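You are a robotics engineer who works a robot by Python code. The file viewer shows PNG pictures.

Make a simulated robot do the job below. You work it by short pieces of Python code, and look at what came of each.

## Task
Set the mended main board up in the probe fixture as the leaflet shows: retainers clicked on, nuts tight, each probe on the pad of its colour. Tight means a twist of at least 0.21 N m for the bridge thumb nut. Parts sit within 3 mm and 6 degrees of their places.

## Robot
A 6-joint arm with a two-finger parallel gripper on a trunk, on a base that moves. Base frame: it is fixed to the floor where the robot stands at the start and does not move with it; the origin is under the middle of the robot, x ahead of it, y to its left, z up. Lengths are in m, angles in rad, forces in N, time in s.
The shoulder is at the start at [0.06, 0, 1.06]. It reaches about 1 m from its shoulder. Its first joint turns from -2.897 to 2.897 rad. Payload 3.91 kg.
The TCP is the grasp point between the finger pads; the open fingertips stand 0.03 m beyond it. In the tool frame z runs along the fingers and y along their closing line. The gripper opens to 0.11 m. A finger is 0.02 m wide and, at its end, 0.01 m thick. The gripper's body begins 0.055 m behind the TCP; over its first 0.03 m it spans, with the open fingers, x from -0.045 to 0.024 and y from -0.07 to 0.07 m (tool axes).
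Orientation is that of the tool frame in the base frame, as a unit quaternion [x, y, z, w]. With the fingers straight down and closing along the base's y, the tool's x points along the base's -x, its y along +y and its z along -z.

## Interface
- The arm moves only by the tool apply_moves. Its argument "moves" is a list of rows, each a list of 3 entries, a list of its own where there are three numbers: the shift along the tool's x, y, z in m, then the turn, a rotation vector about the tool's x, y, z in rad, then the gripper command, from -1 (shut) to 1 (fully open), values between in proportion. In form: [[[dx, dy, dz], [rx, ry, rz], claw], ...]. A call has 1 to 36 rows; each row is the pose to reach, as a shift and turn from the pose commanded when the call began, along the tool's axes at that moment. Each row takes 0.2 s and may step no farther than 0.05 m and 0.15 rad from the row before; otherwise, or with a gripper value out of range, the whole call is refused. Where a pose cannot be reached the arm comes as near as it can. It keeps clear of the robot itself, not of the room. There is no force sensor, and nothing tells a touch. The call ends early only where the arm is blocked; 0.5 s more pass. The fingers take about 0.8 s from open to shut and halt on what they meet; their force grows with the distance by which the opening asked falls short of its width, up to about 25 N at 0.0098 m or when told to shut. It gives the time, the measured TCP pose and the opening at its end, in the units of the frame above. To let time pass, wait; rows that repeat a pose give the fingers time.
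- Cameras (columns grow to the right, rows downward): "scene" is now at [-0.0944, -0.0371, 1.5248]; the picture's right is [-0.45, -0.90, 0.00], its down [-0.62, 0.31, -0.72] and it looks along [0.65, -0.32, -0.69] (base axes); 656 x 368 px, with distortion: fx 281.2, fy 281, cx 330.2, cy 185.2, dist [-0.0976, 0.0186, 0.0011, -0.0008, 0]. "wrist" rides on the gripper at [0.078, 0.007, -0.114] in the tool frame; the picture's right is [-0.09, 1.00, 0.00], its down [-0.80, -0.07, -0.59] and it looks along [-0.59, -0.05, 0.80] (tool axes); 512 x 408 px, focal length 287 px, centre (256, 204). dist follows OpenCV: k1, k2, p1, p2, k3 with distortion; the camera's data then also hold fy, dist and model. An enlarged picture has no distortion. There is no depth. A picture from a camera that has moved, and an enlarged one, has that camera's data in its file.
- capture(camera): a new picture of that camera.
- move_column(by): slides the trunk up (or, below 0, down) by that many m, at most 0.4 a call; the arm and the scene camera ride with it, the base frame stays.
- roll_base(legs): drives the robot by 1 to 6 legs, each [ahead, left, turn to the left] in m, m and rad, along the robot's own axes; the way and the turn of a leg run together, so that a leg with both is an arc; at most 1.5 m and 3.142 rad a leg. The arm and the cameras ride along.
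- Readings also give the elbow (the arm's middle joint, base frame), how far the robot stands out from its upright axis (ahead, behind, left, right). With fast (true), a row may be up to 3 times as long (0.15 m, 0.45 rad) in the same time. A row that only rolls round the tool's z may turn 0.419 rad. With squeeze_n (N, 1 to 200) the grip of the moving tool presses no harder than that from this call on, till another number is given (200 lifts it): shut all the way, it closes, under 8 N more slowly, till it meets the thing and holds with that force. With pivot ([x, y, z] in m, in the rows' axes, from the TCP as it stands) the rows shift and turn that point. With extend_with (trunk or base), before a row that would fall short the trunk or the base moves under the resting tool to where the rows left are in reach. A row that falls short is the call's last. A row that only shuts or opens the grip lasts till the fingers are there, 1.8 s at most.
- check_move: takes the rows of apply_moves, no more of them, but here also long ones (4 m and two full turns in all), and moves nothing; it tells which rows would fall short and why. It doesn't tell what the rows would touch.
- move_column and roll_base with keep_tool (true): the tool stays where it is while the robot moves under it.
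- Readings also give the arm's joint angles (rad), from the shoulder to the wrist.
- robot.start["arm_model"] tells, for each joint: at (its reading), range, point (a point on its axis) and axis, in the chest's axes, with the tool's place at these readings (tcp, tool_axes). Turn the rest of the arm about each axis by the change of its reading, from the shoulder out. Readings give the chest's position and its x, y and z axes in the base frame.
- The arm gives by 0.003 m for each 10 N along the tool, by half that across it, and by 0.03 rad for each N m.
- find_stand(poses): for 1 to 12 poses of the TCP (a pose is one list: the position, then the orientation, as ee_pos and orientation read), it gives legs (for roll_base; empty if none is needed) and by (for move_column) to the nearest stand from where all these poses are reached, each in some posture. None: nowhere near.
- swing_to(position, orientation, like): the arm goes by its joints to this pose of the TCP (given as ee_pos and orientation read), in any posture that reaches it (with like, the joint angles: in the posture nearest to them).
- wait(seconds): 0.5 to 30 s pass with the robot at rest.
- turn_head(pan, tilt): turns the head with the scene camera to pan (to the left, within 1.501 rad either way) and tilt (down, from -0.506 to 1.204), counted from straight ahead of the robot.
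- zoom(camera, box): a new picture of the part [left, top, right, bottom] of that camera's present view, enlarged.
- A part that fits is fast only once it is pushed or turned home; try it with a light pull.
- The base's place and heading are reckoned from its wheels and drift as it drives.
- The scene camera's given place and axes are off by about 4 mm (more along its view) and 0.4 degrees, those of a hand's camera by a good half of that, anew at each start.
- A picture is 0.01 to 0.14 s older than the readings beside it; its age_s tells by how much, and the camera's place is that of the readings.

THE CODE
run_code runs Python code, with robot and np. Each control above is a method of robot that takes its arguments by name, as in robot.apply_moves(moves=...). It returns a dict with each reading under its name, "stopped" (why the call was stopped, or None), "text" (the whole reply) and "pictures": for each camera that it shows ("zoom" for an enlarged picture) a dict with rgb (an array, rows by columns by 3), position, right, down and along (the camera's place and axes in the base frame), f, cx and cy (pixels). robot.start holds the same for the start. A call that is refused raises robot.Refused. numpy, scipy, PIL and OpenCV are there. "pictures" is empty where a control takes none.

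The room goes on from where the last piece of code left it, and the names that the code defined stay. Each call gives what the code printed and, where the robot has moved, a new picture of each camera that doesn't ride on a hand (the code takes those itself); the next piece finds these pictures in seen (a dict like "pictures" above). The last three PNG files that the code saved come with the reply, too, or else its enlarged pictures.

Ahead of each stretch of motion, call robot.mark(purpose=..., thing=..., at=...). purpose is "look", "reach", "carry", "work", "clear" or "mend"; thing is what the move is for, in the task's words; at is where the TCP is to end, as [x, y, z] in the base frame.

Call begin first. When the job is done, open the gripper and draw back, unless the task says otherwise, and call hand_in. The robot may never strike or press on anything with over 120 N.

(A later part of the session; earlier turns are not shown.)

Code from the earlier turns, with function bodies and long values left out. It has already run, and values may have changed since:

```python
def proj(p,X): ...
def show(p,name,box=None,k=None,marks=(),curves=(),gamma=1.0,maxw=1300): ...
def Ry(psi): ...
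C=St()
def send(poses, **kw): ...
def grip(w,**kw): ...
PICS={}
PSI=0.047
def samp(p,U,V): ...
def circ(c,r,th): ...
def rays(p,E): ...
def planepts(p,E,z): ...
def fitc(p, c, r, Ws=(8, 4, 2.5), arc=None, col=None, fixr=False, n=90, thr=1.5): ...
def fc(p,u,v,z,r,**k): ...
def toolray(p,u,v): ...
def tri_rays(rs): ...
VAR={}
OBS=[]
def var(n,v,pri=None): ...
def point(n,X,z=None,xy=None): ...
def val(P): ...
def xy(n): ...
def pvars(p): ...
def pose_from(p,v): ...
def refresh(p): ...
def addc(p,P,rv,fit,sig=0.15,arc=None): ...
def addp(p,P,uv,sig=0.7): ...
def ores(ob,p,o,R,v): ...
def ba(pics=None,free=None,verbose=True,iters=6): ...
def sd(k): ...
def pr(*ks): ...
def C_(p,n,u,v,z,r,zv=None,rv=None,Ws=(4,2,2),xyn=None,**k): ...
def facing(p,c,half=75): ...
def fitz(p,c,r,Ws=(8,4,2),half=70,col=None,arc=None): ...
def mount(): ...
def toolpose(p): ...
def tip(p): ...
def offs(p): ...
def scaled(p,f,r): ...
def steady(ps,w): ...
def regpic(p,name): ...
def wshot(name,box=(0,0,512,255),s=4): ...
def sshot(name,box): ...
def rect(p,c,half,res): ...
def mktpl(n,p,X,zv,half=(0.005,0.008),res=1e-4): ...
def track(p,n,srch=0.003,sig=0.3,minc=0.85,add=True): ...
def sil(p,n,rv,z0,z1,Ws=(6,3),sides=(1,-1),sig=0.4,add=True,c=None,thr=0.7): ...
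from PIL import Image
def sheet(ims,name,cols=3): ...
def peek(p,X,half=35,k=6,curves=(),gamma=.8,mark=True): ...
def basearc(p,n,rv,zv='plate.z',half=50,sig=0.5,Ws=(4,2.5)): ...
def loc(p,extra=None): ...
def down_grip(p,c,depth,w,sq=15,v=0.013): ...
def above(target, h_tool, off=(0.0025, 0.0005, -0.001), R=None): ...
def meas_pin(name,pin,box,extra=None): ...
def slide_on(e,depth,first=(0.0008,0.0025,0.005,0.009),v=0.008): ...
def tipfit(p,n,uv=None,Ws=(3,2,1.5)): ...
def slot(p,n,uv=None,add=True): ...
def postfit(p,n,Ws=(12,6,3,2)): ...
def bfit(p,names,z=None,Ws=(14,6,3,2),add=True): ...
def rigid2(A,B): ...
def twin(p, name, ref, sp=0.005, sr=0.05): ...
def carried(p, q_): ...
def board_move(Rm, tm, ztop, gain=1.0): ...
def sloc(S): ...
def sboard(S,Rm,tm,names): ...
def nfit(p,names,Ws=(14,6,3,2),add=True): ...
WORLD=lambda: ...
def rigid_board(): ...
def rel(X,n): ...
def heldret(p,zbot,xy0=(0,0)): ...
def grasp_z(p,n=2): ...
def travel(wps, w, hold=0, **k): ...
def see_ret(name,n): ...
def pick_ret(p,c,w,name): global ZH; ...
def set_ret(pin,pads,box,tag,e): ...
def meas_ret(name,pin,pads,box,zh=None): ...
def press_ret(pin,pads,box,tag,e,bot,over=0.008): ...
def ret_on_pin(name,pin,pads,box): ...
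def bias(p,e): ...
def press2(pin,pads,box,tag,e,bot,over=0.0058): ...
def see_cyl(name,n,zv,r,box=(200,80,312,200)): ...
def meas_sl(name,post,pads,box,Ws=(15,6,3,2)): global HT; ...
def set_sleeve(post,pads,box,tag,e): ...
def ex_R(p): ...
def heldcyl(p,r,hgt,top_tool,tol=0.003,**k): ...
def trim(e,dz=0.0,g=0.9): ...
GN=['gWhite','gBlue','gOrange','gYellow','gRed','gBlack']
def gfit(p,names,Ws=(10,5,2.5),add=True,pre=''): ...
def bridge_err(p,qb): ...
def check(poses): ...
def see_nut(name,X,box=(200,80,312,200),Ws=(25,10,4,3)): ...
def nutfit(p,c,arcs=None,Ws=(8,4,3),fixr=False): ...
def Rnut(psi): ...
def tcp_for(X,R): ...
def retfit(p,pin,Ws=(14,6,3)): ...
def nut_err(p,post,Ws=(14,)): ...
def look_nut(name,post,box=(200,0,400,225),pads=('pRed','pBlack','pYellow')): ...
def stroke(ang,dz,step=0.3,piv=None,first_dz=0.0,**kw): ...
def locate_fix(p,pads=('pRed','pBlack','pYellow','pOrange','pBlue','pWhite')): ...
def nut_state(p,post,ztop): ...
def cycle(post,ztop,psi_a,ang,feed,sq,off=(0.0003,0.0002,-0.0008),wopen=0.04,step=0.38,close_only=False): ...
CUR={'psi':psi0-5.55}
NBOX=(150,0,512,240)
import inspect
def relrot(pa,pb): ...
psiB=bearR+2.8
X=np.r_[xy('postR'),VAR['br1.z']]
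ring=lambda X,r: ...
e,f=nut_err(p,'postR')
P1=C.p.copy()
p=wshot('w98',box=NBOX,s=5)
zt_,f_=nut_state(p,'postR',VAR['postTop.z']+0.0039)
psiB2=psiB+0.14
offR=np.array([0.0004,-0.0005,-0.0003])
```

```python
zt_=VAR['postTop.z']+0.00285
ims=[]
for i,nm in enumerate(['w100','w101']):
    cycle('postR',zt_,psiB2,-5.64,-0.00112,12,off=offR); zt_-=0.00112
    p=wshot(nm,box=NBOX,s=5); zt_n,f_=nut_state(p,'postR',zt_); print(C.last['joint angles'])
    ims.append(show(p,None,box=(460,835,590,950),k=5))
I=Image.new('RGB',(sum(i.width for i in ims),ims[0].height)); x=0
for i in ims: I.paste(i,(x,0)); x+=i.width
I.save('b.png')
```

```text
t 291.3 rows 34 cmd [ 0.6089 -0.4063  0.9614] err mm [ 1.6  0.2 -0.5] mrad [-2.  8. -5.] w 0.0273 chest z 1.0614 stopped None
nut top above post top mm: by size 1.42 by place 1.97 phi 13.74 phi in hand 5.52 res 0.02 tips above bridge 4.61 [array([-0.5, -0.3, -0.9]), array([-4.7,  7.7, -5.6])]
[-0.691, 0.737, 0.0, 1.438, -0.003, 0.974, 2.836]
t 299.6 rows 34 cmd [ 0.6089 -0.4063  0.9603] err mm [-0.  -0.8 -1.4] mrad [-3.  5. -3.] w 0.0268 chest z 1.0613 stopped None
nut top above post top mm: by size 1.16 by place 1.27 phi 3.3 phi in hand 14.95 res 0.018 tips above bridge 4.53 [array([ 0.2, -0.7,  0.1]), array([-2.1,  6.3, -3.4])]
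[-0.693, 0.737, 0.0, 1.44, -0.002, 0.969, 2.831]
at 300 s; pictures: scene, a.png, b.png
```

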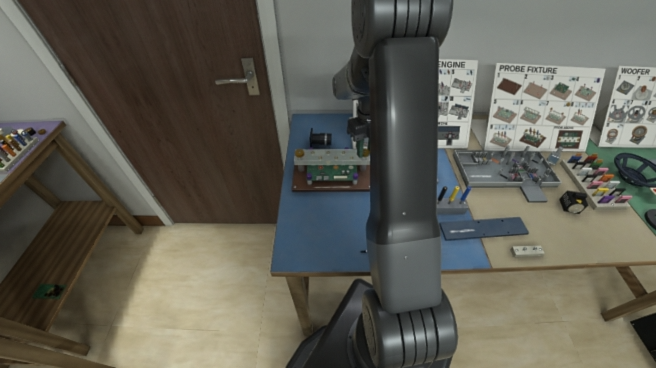

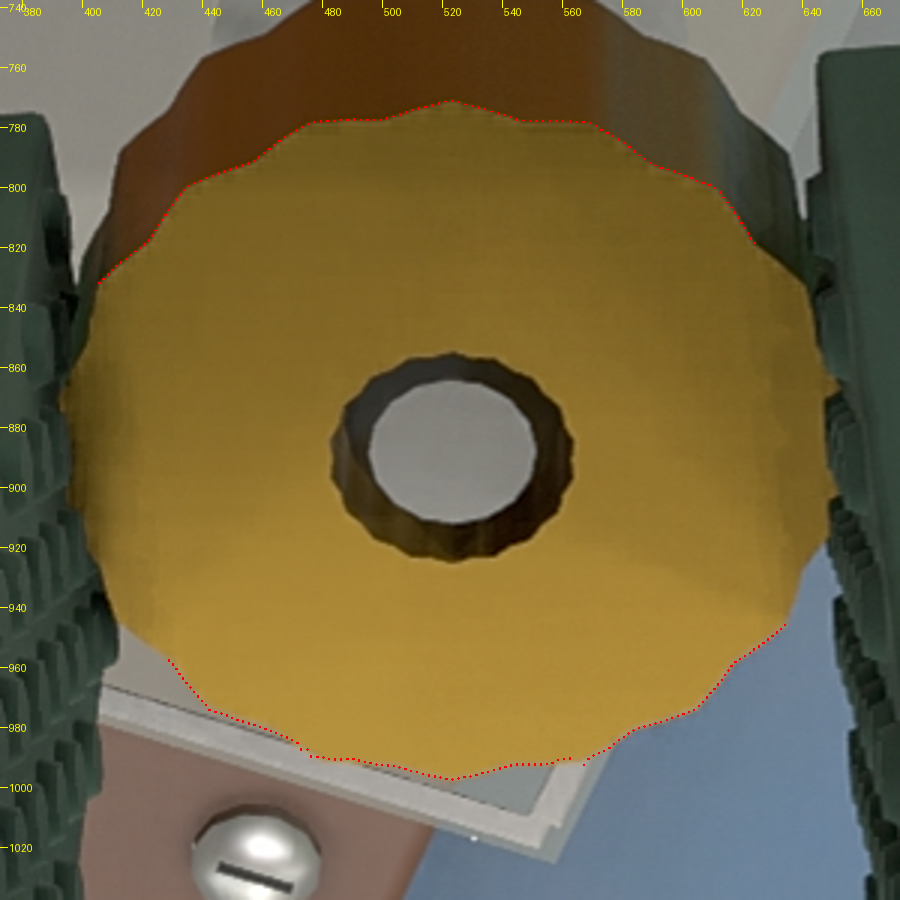

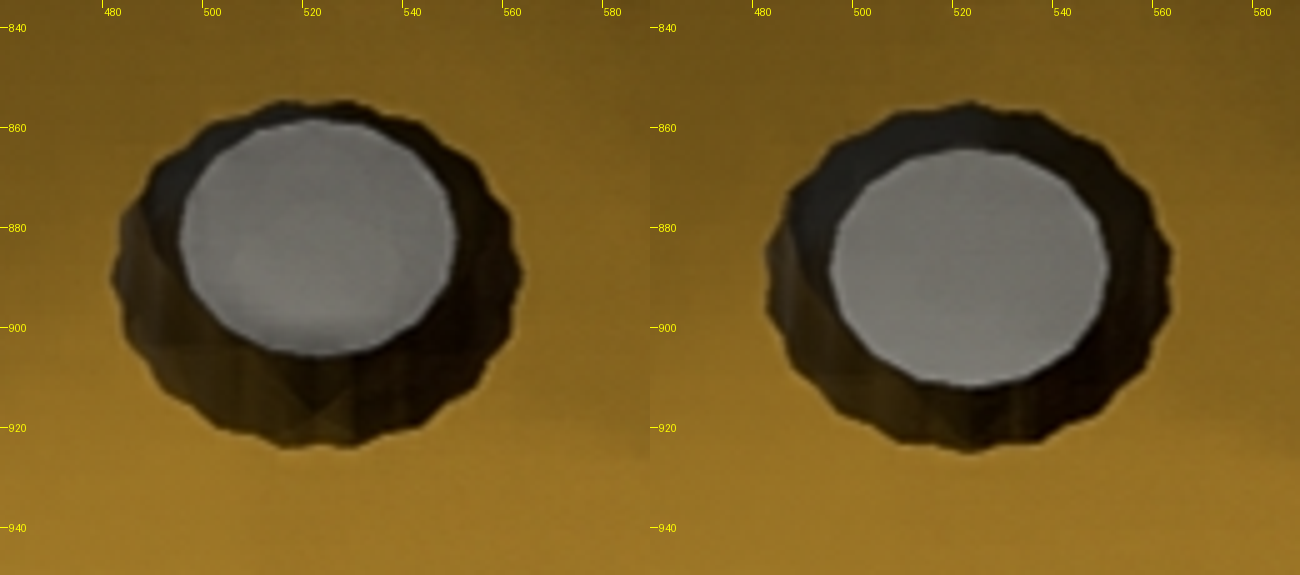

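```python
cycle('postR',zt_,1.9,0,0,200,off=offR,close_only=True)
p=wshot('w102',box=NBOX,s=5); z_a,f_a=nut_state(p,'postR',zt_)
stroke(-3.1,-0.0005,step=0.22); CUR['psi']-=3.1
p=wshot('w103',box=NBOX,s=5); z_b,f_b=nut_state(p,'postR',zt_-0.0005)
print(C.last['joint angles'])
```

```text
t 303.3 rows 15 cmd [ 0.6089 -0.4063  0.9603] err mm [ 0.3  1.3 -1.6] mrad [-4.  5. -1.] w 0.0268 chest z 1.0614 stopped None
nut top above post top mm: by size -3.42 by place -0.36 phi 3.03 phi in hand 14.09 res 0.027 tips above bridge 2.41 [array([-0.4,  1.5, -2. ]), array([-4.4,  6.7,  1.4])]
t 306.9 rows 16 cmd [ 0.6086 -0.4051  0.9598] err mm [ 0.1 -1.  -2. ] mrad [-5.  3.  1.] w 0.0268 chest z 1.0595 stopped None
nut top above post top mm: by size -0.55 by place 1.6 phi 4.11 phi in hand 12.93 res 0.024 tips above bridge 2.37 [array([ 1.5, -2.4, -1.5]), array([-7. ,  3. , -1.2])]
[-0.695, 0.737, 0.0, 1.445, -0.007, 0.962, 1.391]
at 307 s; pictures: scene, a.png
```

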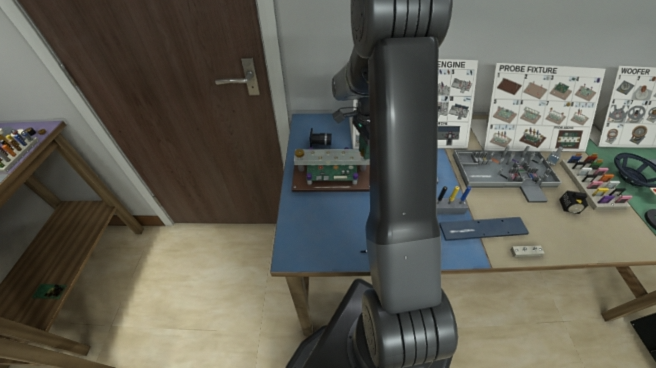

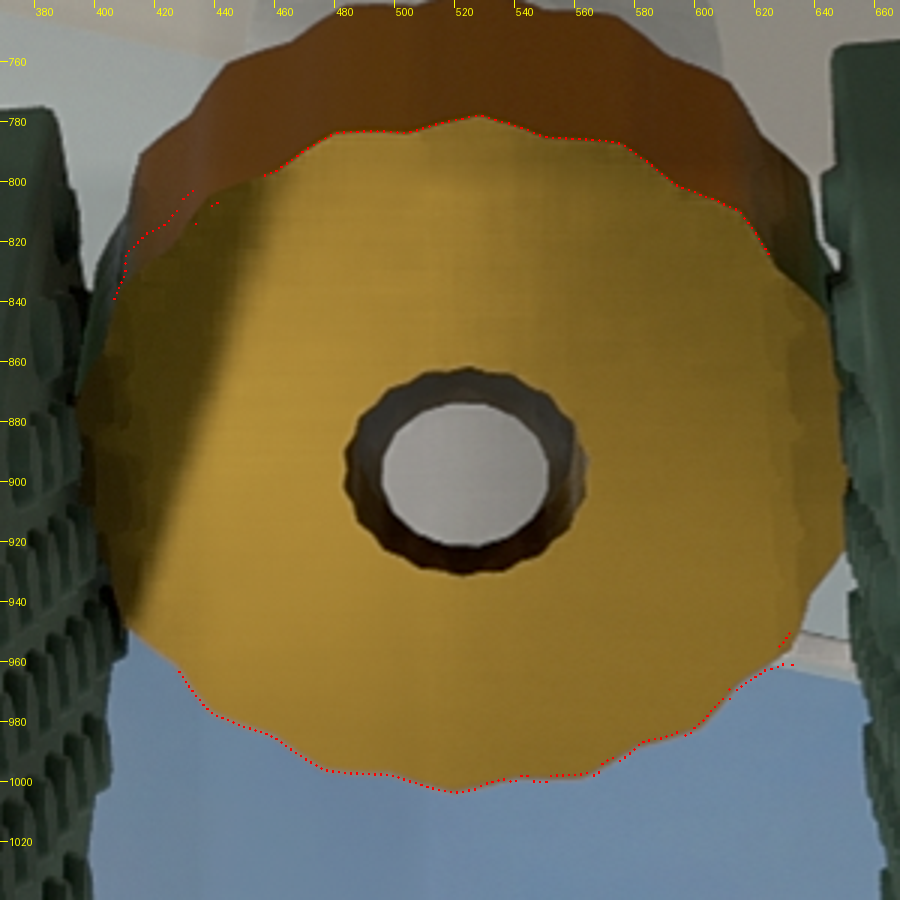

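```python
def lag(): 
    q=C.last['joint angles']; return round((CUR['psi']+q[6]+q[0]+np.pi)%(2*np.pi)-np.pi,4)
stroke(-0.55,0.0,step=0.14); CUR['psi']-=0.55
p=wshot('w104',box=NBOX,s=5); z_b,f_b=nut_state(p,'postR',zt_-0.0005)
print(C.last['joint angles'],lag())
```

```text
t 308.2 rows 5 cmd [ 0.6089 -0.4051  0.9598] err mm [0.2 0.8 0.6] mrad [-1.  4.  8.] w 0.0267 chest z 1.0606 stopped None
nut top above post top mm: by size -0.44 by place 0.97 phi 1.6 phi in hand 1.45 res 0.014 tips above bridge 3.14 [array([ 0.8, -0.7, -0.8]), array([-1.8,  4.8,  7.3])]
[-0.695, 0.738, 0.0, 1.44, 0.0, 0.969, 1.929] -0.516
at 308 s; pictures: scene, a.png
```

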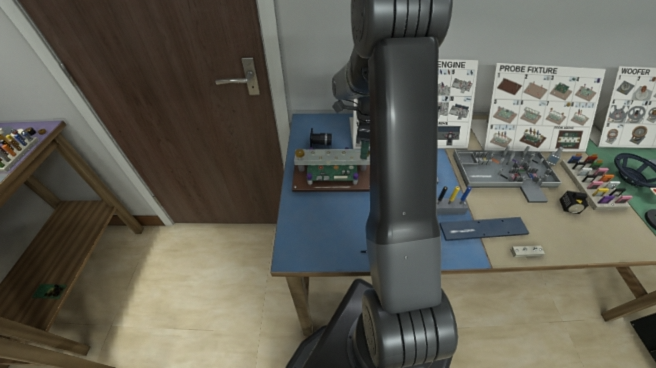

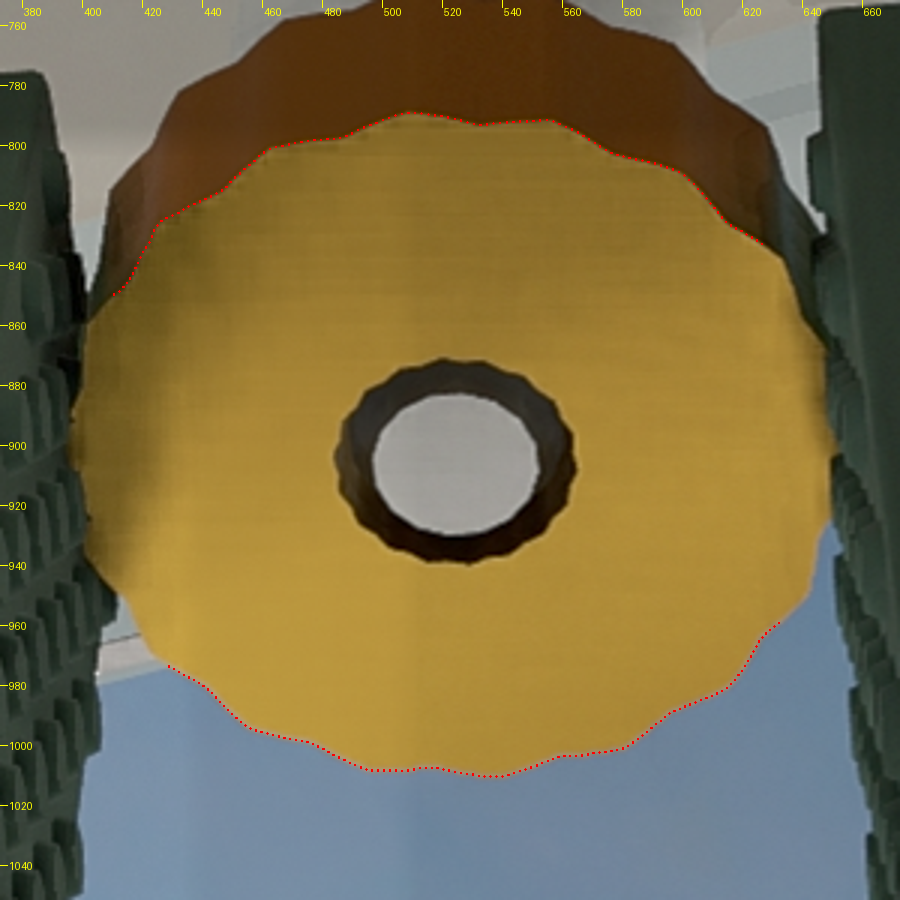

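```python
robot.mark(purpose='clear',thing='right bridge thumb nut',at=[float(x) for x in C.p])
grip(0.042)
p=wshot('w105',box=NBOX,s=5); z_b,f_b=nut_state(p,'postR',zt_-0.0005); print(C.last['joint angles'],lag())
p=wshot('w106',box=(0,0,512,255),s=4); show(p,'b.png',k=0.65)
print([k for k in VAR if k.startswith('pr')]); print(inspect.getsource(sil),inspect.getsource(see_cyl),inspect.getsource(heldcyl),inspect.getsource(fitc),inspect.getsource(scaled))
```

```text
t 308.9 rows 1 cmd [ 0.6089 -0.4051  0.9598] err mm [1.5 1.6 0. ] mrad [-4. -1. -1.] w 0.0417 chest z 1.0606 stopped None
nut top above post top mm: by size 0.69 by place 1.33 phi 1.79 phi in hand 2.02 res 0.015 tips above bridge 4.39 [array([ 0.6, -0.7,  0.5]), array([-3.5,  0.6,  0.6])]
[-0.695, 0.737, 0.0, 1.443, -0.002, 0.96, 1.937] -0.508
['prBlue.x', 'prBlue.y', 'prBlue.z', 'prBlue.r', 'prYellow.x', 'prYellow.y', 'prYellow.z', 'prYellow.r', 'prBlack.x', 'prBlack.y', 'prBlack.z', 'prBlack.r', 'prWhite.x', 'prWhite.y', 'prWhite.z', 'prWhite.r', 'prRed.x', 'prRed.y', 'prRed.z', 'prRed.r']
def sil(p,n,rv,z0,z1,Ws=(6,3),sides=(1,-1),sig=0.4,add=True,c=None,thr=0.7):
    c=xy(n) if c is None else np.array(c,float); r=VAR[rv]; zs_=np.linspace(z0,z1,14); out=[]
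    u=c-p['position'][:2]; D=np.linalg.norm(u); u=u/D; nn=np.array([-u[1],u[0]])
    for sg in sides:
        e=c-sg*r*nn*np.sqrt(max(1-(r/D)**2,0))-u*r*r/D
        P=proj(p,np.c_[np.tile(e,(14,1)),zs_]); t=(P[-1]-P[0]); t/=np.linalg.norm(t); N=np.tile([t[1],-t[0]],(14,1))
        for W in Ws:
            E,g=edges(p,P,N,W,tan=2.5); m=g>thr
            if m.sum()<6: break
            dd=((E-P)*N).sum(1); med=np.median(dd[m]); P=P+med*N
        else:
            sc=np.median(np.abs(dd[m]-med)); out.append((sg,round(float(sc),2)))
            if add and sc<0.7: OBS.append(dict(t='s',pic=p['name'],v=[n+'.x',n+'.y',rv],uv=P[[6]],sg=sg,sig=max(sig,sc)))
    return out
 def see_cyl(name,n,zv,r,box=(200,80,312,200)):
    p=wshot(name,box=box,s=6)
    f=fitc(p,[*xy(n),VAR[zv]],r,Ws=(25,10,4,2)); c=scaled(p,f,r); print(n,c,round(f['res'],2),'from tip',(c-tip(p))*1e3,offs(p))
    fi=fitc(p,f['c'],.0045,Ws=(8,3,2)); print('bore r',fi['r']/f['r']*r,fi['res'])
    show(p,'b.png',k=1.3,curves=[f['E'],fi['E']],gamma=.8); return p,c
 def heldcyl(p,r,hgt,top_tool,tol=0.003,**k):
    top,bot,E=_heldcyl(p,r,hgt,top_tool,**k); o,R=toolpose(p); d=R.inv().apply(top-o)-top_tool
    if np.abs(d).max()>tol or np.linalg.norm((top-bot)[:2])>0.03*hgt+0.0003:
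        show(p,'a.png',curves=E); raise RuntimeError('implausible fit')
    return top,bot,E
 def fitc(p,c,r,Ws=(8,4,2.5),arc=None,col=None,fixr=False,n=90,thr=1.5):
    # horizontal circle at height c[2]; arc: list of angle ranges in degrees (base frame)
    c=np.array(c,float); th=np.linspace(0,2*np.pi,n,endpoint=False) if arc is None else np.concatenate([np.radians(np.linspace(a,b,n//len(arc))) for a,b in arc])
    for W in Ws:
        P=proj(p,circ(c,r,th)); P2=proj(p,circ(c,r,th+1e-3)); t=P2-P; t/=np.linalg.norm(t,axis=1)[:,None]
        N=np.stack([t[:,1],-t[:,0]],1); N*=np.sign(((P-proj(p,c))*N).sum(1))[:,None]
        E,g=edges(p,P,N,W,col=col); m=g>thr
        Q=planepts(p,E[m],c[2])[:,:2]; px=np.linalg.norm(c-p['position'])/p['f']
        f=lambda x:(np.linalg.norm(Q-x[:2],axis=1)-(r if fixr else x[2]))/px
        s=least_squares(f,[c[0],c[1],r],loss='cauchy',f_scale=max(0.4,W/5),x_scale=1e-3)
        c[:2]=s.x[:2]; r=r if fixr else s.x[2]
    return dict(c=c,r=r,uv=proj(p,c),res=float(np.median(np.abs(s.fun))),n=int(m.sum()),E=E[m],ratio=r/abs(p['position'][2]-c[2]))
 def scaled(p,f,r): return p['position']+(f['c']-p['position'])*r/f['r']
at 309 s; pictures: scene, a.png, b.png
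```

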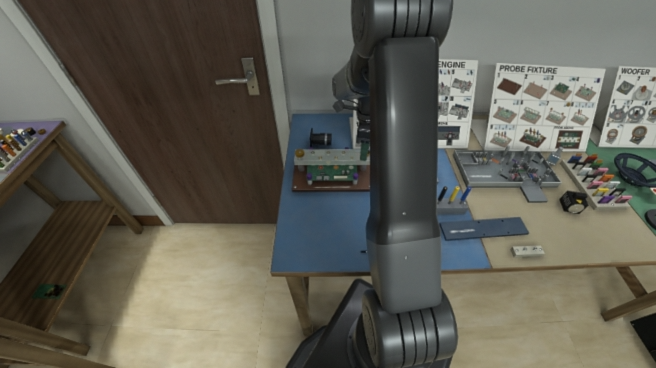

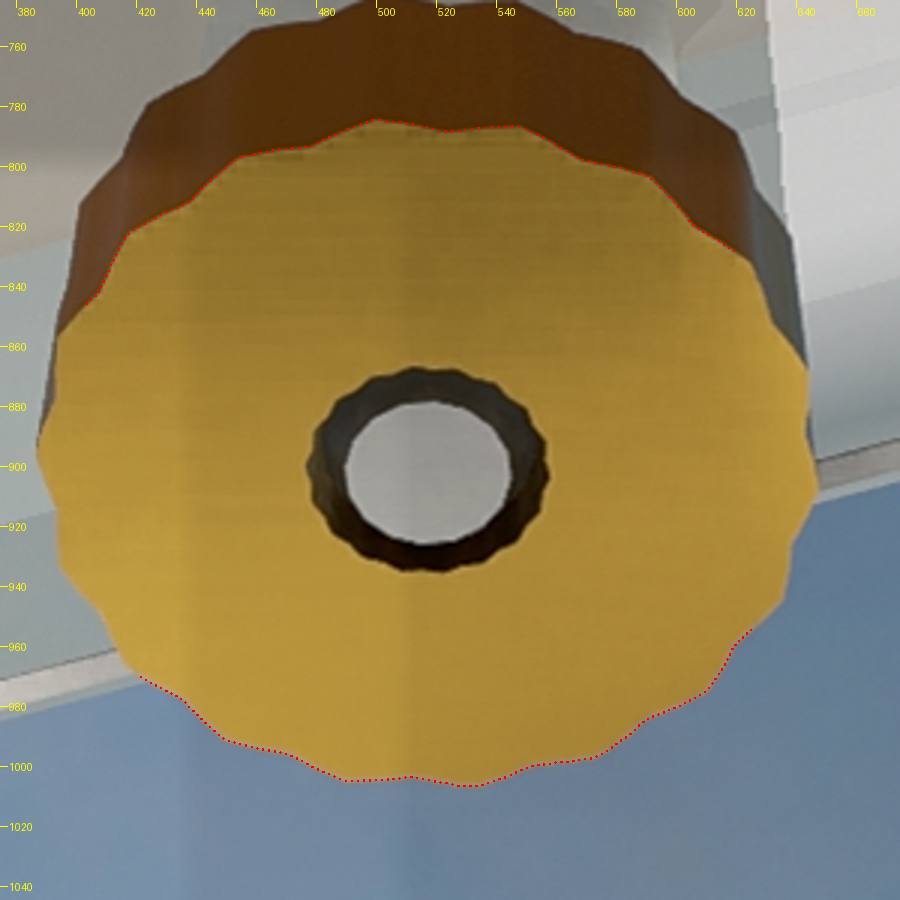

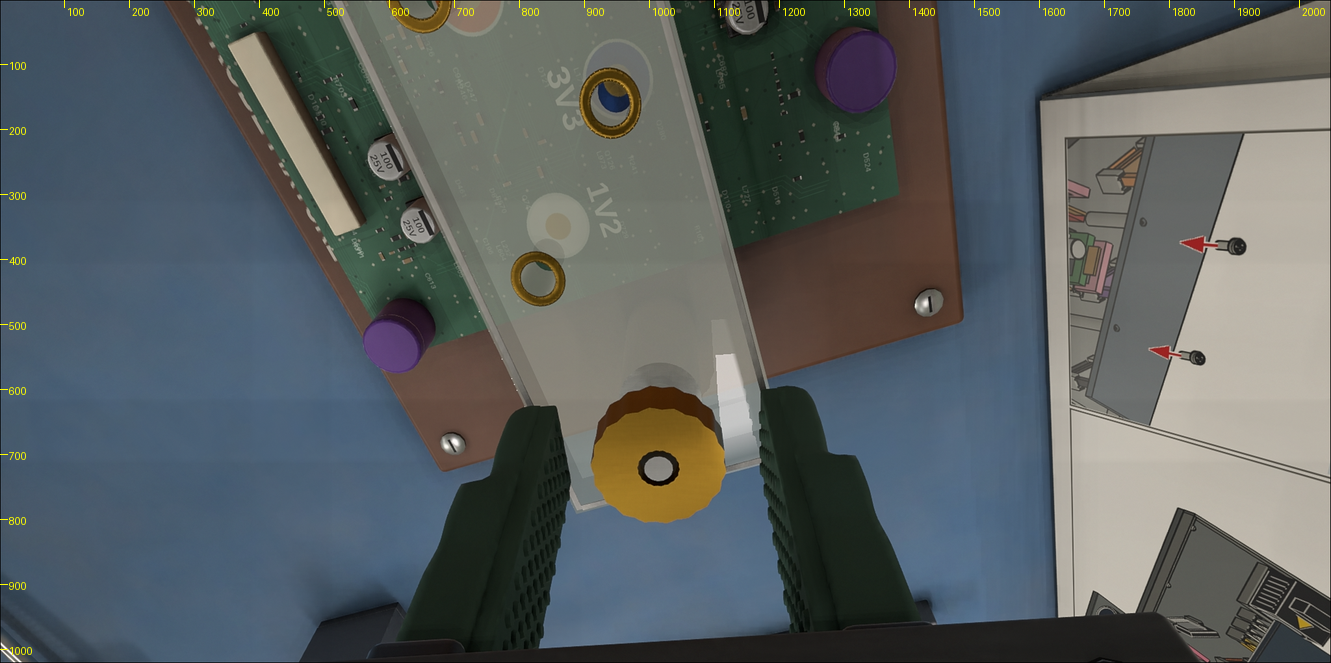

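```python
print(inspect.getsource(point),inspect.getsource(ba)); print(GN)
print({k:round(VAR[k],4) for k in VAR if k.startswith('pr')})
print(sorted(set(o['pic'] for o in OBS if any(str(v).startswith('ng') for v in o['v']))))
print(locate_fix(p,pads=('pWhite','pBlue')))
```

```text
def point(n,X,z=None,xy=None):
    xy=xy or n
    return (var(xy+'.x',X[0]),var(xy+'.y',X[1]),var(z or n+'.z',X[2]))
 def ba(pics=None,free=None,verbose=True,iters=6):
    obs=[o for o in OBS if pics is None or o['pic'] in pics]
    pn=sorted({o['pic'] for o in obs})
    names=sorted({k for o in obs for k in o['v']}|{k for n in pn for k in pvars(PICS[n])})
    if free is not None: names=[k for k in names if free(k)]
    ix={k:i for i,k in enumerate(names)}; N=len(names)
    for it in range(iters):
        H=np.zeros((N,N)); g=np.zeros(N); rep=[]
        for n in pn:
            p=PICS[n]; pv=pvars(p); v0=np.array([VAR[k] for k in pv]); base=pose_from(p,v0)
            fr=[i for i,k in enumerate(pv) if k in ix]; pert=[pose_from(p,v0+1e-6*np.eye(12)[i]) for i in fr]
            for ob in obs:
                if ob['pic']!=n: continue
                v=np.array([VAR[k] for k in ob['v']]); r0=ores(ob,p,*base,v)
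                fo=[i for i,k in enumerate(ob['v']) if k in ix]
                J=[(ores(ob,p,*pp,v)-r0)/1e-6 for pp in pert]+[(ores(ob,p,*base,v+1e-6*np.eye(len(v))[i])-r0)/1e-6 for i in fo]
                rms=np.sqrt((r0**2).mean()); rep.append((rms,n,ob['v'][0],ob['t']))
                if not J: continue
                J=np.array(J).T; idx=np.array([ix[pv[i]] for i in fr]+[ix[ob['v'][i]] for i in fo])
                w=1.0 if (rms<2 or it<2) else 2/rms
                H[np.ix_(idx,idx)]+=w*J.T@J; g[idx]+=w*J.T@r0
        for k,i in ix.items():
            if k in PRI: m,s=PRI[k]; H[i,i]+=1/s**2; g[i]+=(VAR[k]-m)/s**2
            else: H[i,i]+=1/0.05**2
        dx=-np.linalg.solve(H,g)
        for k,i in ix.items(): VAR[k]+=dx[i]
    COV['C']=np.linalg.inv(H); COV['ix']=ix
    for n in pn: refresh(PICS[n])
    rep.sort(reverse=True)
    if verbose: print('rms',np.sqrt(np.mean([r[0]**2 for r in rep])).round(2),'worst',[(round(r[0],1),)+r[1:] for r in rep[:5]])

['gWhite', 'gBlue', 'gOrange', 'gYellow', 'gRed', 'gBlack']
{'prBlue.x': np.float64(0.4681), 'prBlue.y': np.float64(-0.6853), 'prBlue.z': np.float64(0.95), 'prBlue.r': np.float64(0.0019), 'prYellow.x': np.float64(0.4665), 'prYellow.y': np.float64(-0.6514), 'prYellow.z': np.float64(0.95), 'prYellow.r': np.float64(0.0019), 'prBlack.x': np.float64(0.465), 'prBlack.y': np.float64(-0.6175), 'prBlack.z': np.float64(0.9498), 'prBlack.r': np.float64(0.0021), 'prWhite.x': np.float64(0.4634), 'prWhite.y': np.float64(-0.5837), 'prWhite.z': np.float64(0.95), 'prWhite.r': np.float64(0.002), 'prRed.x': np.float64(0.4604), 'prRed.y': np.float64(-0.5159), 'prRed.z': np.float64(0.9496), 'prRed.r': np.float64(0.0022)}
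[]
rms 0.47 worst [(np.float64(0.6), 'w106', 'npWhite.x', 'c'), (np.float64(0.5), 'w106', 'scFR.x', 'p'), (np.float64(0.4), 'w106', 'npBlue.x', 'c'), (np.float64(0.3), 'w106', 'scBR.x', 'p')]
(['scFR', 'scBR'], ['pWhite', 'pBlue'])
at 309 s; pictures: none, as the robot has not moved
```

```python
old={g:xy('n'+g).copy() for g in GN}
for nm in ['w94','w95','w96','w97','w106']:
    names=[g for g in GN if not(nm!='w106' and g=='gWhite')]
    print(nm,gfit(PICS[nm],names,pre='n'))
ba(pics=['w94','w95','w96','w97','w106'],free=lambda k:k.startswith('ng') or k.split('#')[0] in ('w94','w95','w96','w97','w106'))
for g in GN: print(g,xy('n'+g),'moved',np.round((xy('n'+g)-old[g])*1e3,2),'from pad',np.round((xy('n'+g)-xy('np'+g[1:]))*1e3,2))
```

```text
w94 {'gBlue': (0.08, 5.37), 'gOrange': (0.09, 5.37), 'gYellow': (0.11, 5.37), 'gRed': (0.14, 5.37), 'gBlack': (0.14, 5.38)}
w95 {'gBlue': (0.09, 5.38), 'gOrange': (0.11, 5.39), 'gYellow': (0.14, 5.4), 'gBlack': (0.17, 5.4)}
w96 {'gBlue': (0.09, 5.38), 'gOrange': (0.09, 5.39), 'gYellow': (0.11, 5.39), 'gBlack': (0.18, 5.4)}
w97 {'gBlue': (0.1, 5.38), 'gOrange': (0.13, 5.39), 'gYellow': (0.15, 5.4), 'gBlack': (0.19, 5.42)}
w106 {'gWhite': (0.09, 5.35), 'gBlue': (0.05, 5.34)}
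rms 0.5 worst [(np.float64(0.9), 'w97', 'ngBlack.x', 'c'), (np.float64(0.9), 'w97', 'npOrange.x', 'c'), (np.float64(0.8), 'w96', 'npOrange.x', 'c'), (np.float64(0.8), 'w95', 'npOrange.x', 'c'), (np.float64(0.7), 'w97', 'ngYellow.x', 'c')]
gWhite [ 0.5957 -0.3668] moved [-0.17  0.07] from pad [0.88 0.14]
gBlue [ 0.6186 -0.3417] moved [-0.07  0.06] from pad [0.88 0.13]
gOrange [ 0.5936 -0.3188] moved [-0.01  0.14] from pad [1.01 0.14]
gYellow [ 0.6165 -0.2938] moved [0.09 0.1 ] from pad [0.99 0.1 ]
gRed [ 0.5915 -0.2709] moved [0.14 0.2 ] from pad [1.1  0.15]
gBlack [ 0.6144 -0.246 ] moved [0.24 0.14] from pad [ 1.11 -0.06]
at 309 s; pictures: none, as the robot has not moved
```

```python
RP=Ry(PSI-np.pi/2); PTOP=0.950
PR={k:xy('pr'+k).copy() for k in ['Red','White','Black','Yellow','Blue']}; PR['Orange']=(PR['Red']+PR['White'])/2
tgt=np.r_[PR['Yellow'],PTOP+0.03+0.014]-[0.002,0,0]
robot.mark(purpose='reach',thing='yellow probe',at=[*map(float,PR['Yellow']),PTOP+0.005])
travel([(np.r_[C.p[:2],1.015],C.R),(np.r_[tgt[:2],1.015],RP),(tgt,RP)],0.032,hold=2)
p=wshot('w107',box=(170,0,342,230),s=6); show(p,'b.png',k=0.9,marks=[proj(p,[*PR[k],PTOP]) for k in ['Yellow','Black','Blue']])
```

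```text
t 312.0 rows 11 cmd [ 0.4645 -0.6514  0.994 ] err mm [2.  1.8 0.7] mrad [-2.  7.  1.] w 0.0316 chest z 1.0598 stopped None
at 312 s; pictures: scene, b.png
```

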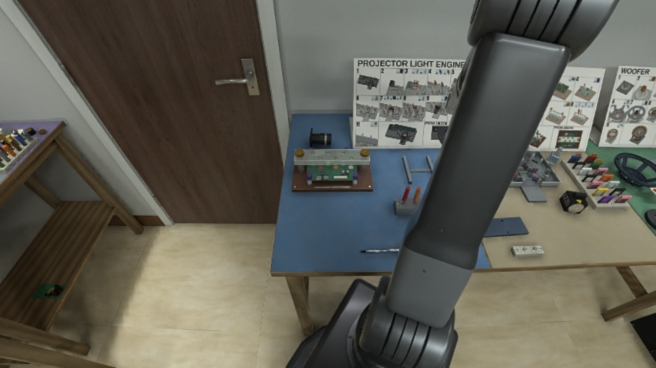

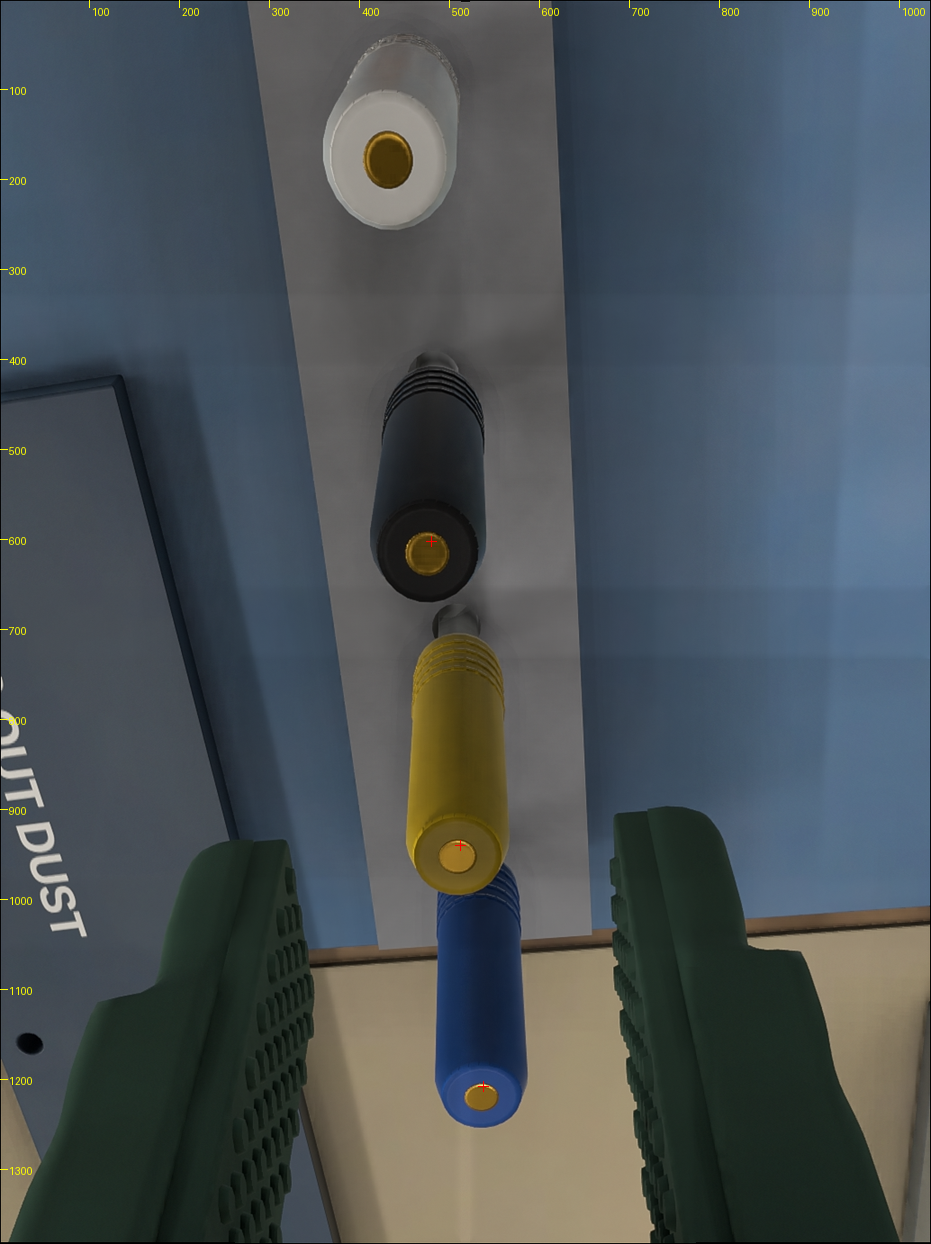

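```python
def capfit(p,X,Ws=(20,8,3,2),k=None):
    # find the gold cap near X by colour, then fit its rim
    u,v=proj(p,X); s=p['f']/((np.array(X)-p['position'])@p['along']); r=.002*s
    H,W=p['rgb'].shape[:2]
    if not(r*1.3<u<W-r*1.3 and r*1.3<v<H-r*1.3): return None
    best=None
    for du in (-.0015,0,.0015):
        for dv in (-.0015,0,.0015):
            try: f=fitc(p,np.array(X)+[du,dv,0],.002,Ws=(r*.5,4,2),n=60)
            except Exception: continue
            sc=f['res']+abs(f['r']-.00205)*3000+(60-f['n'])*.02
            if best is None or sc<best[0]: best=(sc,f)
    return best[1]
F={}
for k in ['White','Black','Yellow','Blue']:
    f=capfit(p,[*PR[k],PTOP]); F[k]=f; print(k,np.round((f['c'][:2]-PR[k])*1e3,2),round(f['r']*1e3,3),round(f['res'],2),f['n'])
print(np.linalg.norm(F['White']['c']-F['Blue']['c'])/3, tip(p),offs(p))
show(p,'b.png',box=(380,500,640,1280),k=1.25,curves=[f['E'] for f in F.values()])
```

```text
White [-0.57 -0.99] 2.172 0.08 60
Black [-0.64 -1.18] 2.106 0.28 55
Yellow [-0.46 -1.32] 1.989 0.13 60
Blue [-0.34 -1.57] 2.133 0.1 60
0.03410604351306381 [ 0.4666 -0.6516  0.9646] (array([ 0.002 , -0.0002,  0.0006]), array([-0.0023,  0.0067,  0.0008]))
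at 312 s; pictures: b.png
```

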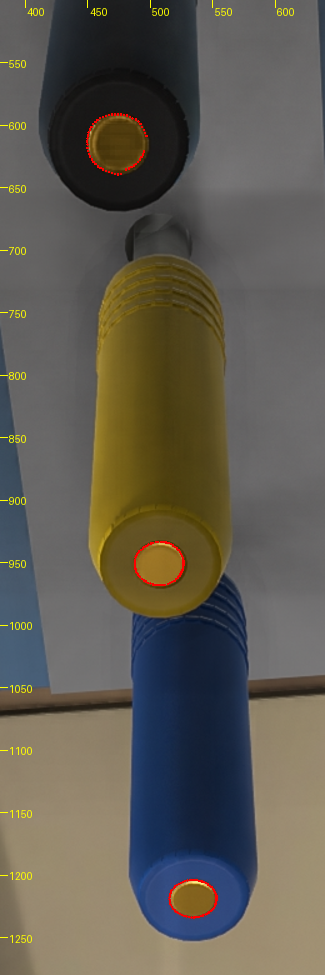

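```python
c=p['position']+(F['Yellow']['c']-p['position'])*0.034/0.034106
down_grip(p,c,0.025,0.032,sq=15,v=0.015)
p=wshot('w108',box=(170,0,342,230),s=6); o,R=toolpose(p)
f=capfit(p,[*PR['Yellow'],PTOP]); print(R.inv().apply(f['c']-o)*1e3,f['r'],f['res'],offs(p))
show(p,'b.png',k=0.9,curves=[f['E']])
```

```text
t 313.2 rows 4 cmd [ 0.464  -0.6523  0.9549] err mm [ 2.1  2.1 -0.9] mrad [-2.  7.  1.] w 0.0316 chest z 1.0598 stopped None
t 314.7 rows 1 cmd [ 0.464  -0.6523  0.9549] err mm [0.9 2.3 0.7] mrad [-1. -1.  1.] w 0.0109 chest z 1.0598 stopped None
[ 0.3108 -0.1487  3.7316] 0.00200201574817457 0.31046962222896357 (array([ 0.0007,  0.0005, -0.0012]), array([-0.0029,  0.0019, -0.0008]))
at 315 s; pictures: scene, b.png
```

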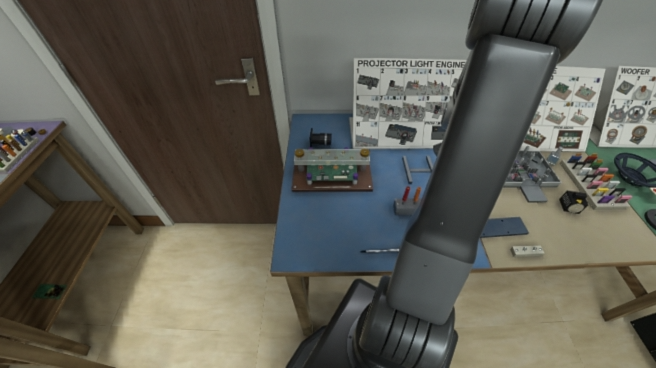

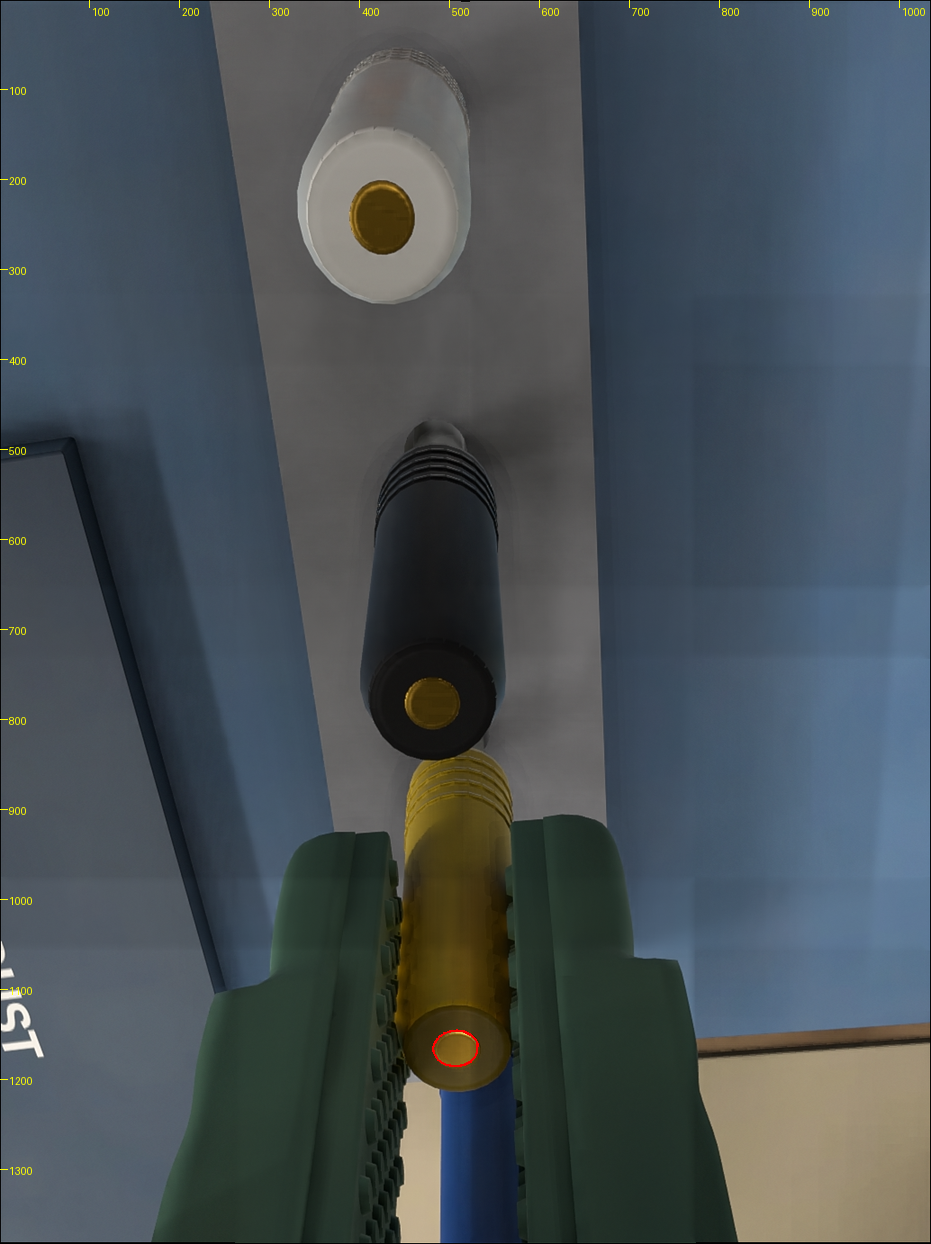

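```python
cap_t=R.inv().apply(f['c']-o); ax_t=R.inv().apply([0,0,-1]); BZ=VAR['br1.z']
tgt=above(np.r_[xy('ngYellow'),BZ+0.008],cap_t+ax_t*0.100,off=np.array([0.001,0.0005,-0.0005]),R=RP)
robot.mark(purpose='carry',thing='yellow probe',at=[*map(float,xy('ngYellow')),0.986])
travel([(np.r_[C.p[:2],1.072],RP),(np.r_[tgt[:2],1.072],RP),(tgt,RP)],0.0,v=0.035,blend=0.022)
p=wshot('w109',box=(130,0,382,230),s=6); show(p,'b.png',k=0.8)
s=sshot('s17',(290,110,380,200)); show(s,'a.png',k=1.6)
```

```text
t 319.1 rows 17 cmd [ 0.6155 -0.2949  1.0381] err mm [-0.8  2.3  0.1] mrad [0. 0. 1.] w 0.0108 chest z 1.0603 stopped None
at 319 s; pictures: scene, b.png, a.png
```

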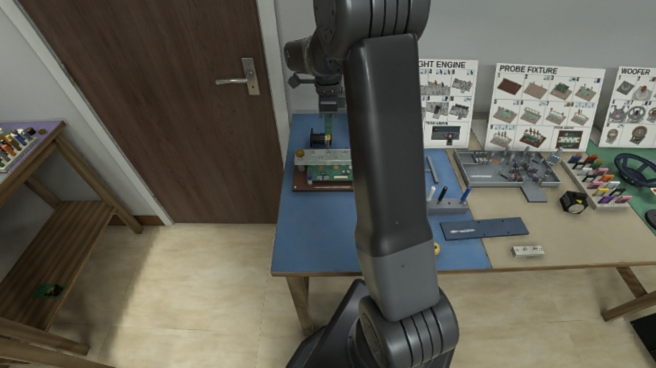

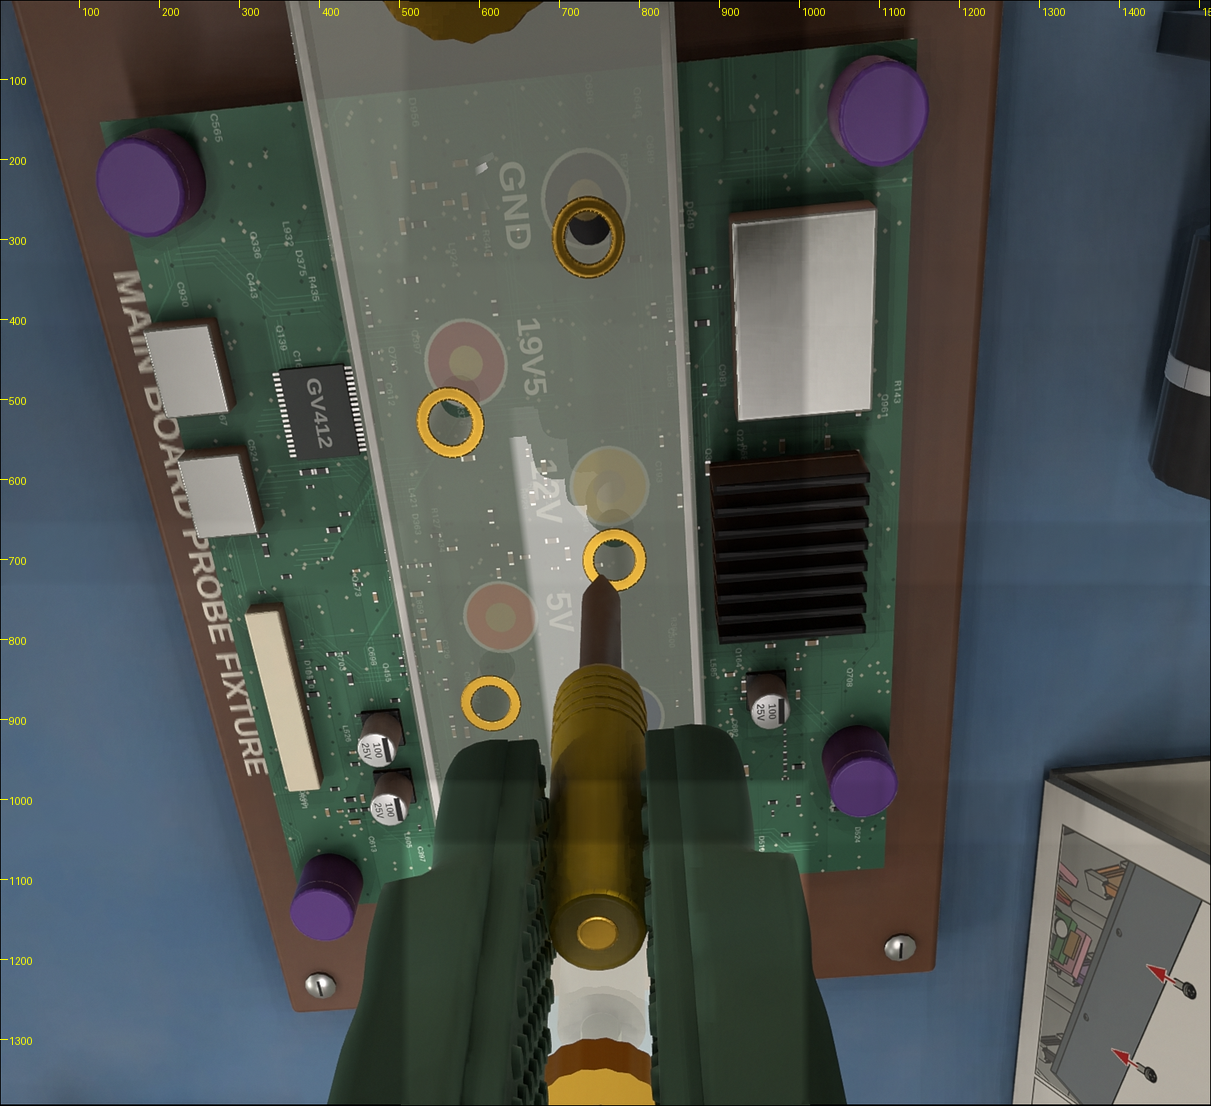

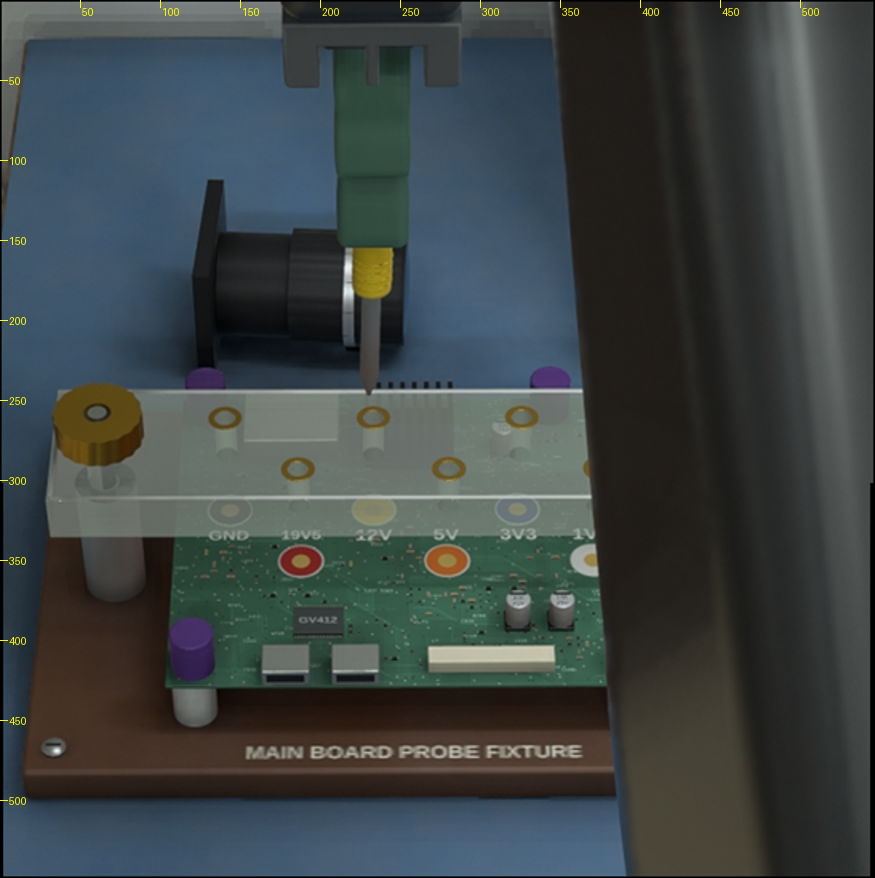

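```python
print(gfit(p,GN,pre='n',Ws=(22,10,5,2.5)))
print(locate_fix(p,pads=('pRed','pBlack','pYellow')))
print(gfit(s,GN,pre='n',Ws=(8,4,2.5)), nfit(s,('pRed','pOrange'),Ws=(8,4,2.5)),slot(s,'scFL'))
loc(s)
show(p,'b.png',box=(700,640,830,850),k=5); show(s,'a.png',box=(195,170,275,280),k=8)
```

```text
{'gWhite': (0.31, 4.71), 'gBlue': (0.28, 5.58), 'gOrange': (0.07, 5.35), 'gYellow': (0.04, 5.33), 'gRed': (0.04, 5.33), 'gBlack': (0.03, 5.33)}
rms 13.17 worst [(np.float64(39.7), 'w109', 'ngBlue.x', 'c'), (np.float64(7.5), 'w109', 'ngOrange.x', 'c'), (np.float64(5.1), 'w109', 'ngYellow.x', 'c'), (np.float64(4.3), 'w109', 'scBR.x', 'p'), (np.float64(4.1), 'w109', 'scFR.x', 'p')]
(['scFR', 'scBR'], ['pRed', 'pBlack', 'pYellow'])
{'gWhite': (0.1, 7.61), 'gBlue': (0.22, 5.39), 'gOrange': (0.21, 5.39), 'gYellow': (0.21, 5.39), 'gRed': (0.22, 5.38), 'gBlack': (0.21, 5.38)} {'pRed': (0.13, 7.77), 'pOrange': (0.08, 7.63)} ('scFL', array([ 32.615 , 464.9316]), 0.86)
rms 0.42 worst [(np.float64(1.1), 's17', 'npRed.x', 'c'), (np.float64(0.3), 's17', 'npOrange.x', 'c'), (np.float64(0.2), 's17', 'ngBlue.x', 'c'), (np.float64(0.2), 's17', 'ngYellow.x', 'c'), (np.float64(0.2), 's17', 'ngOrange.x', 'c')]
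at 319 s; pictures: b.png, a.png
```

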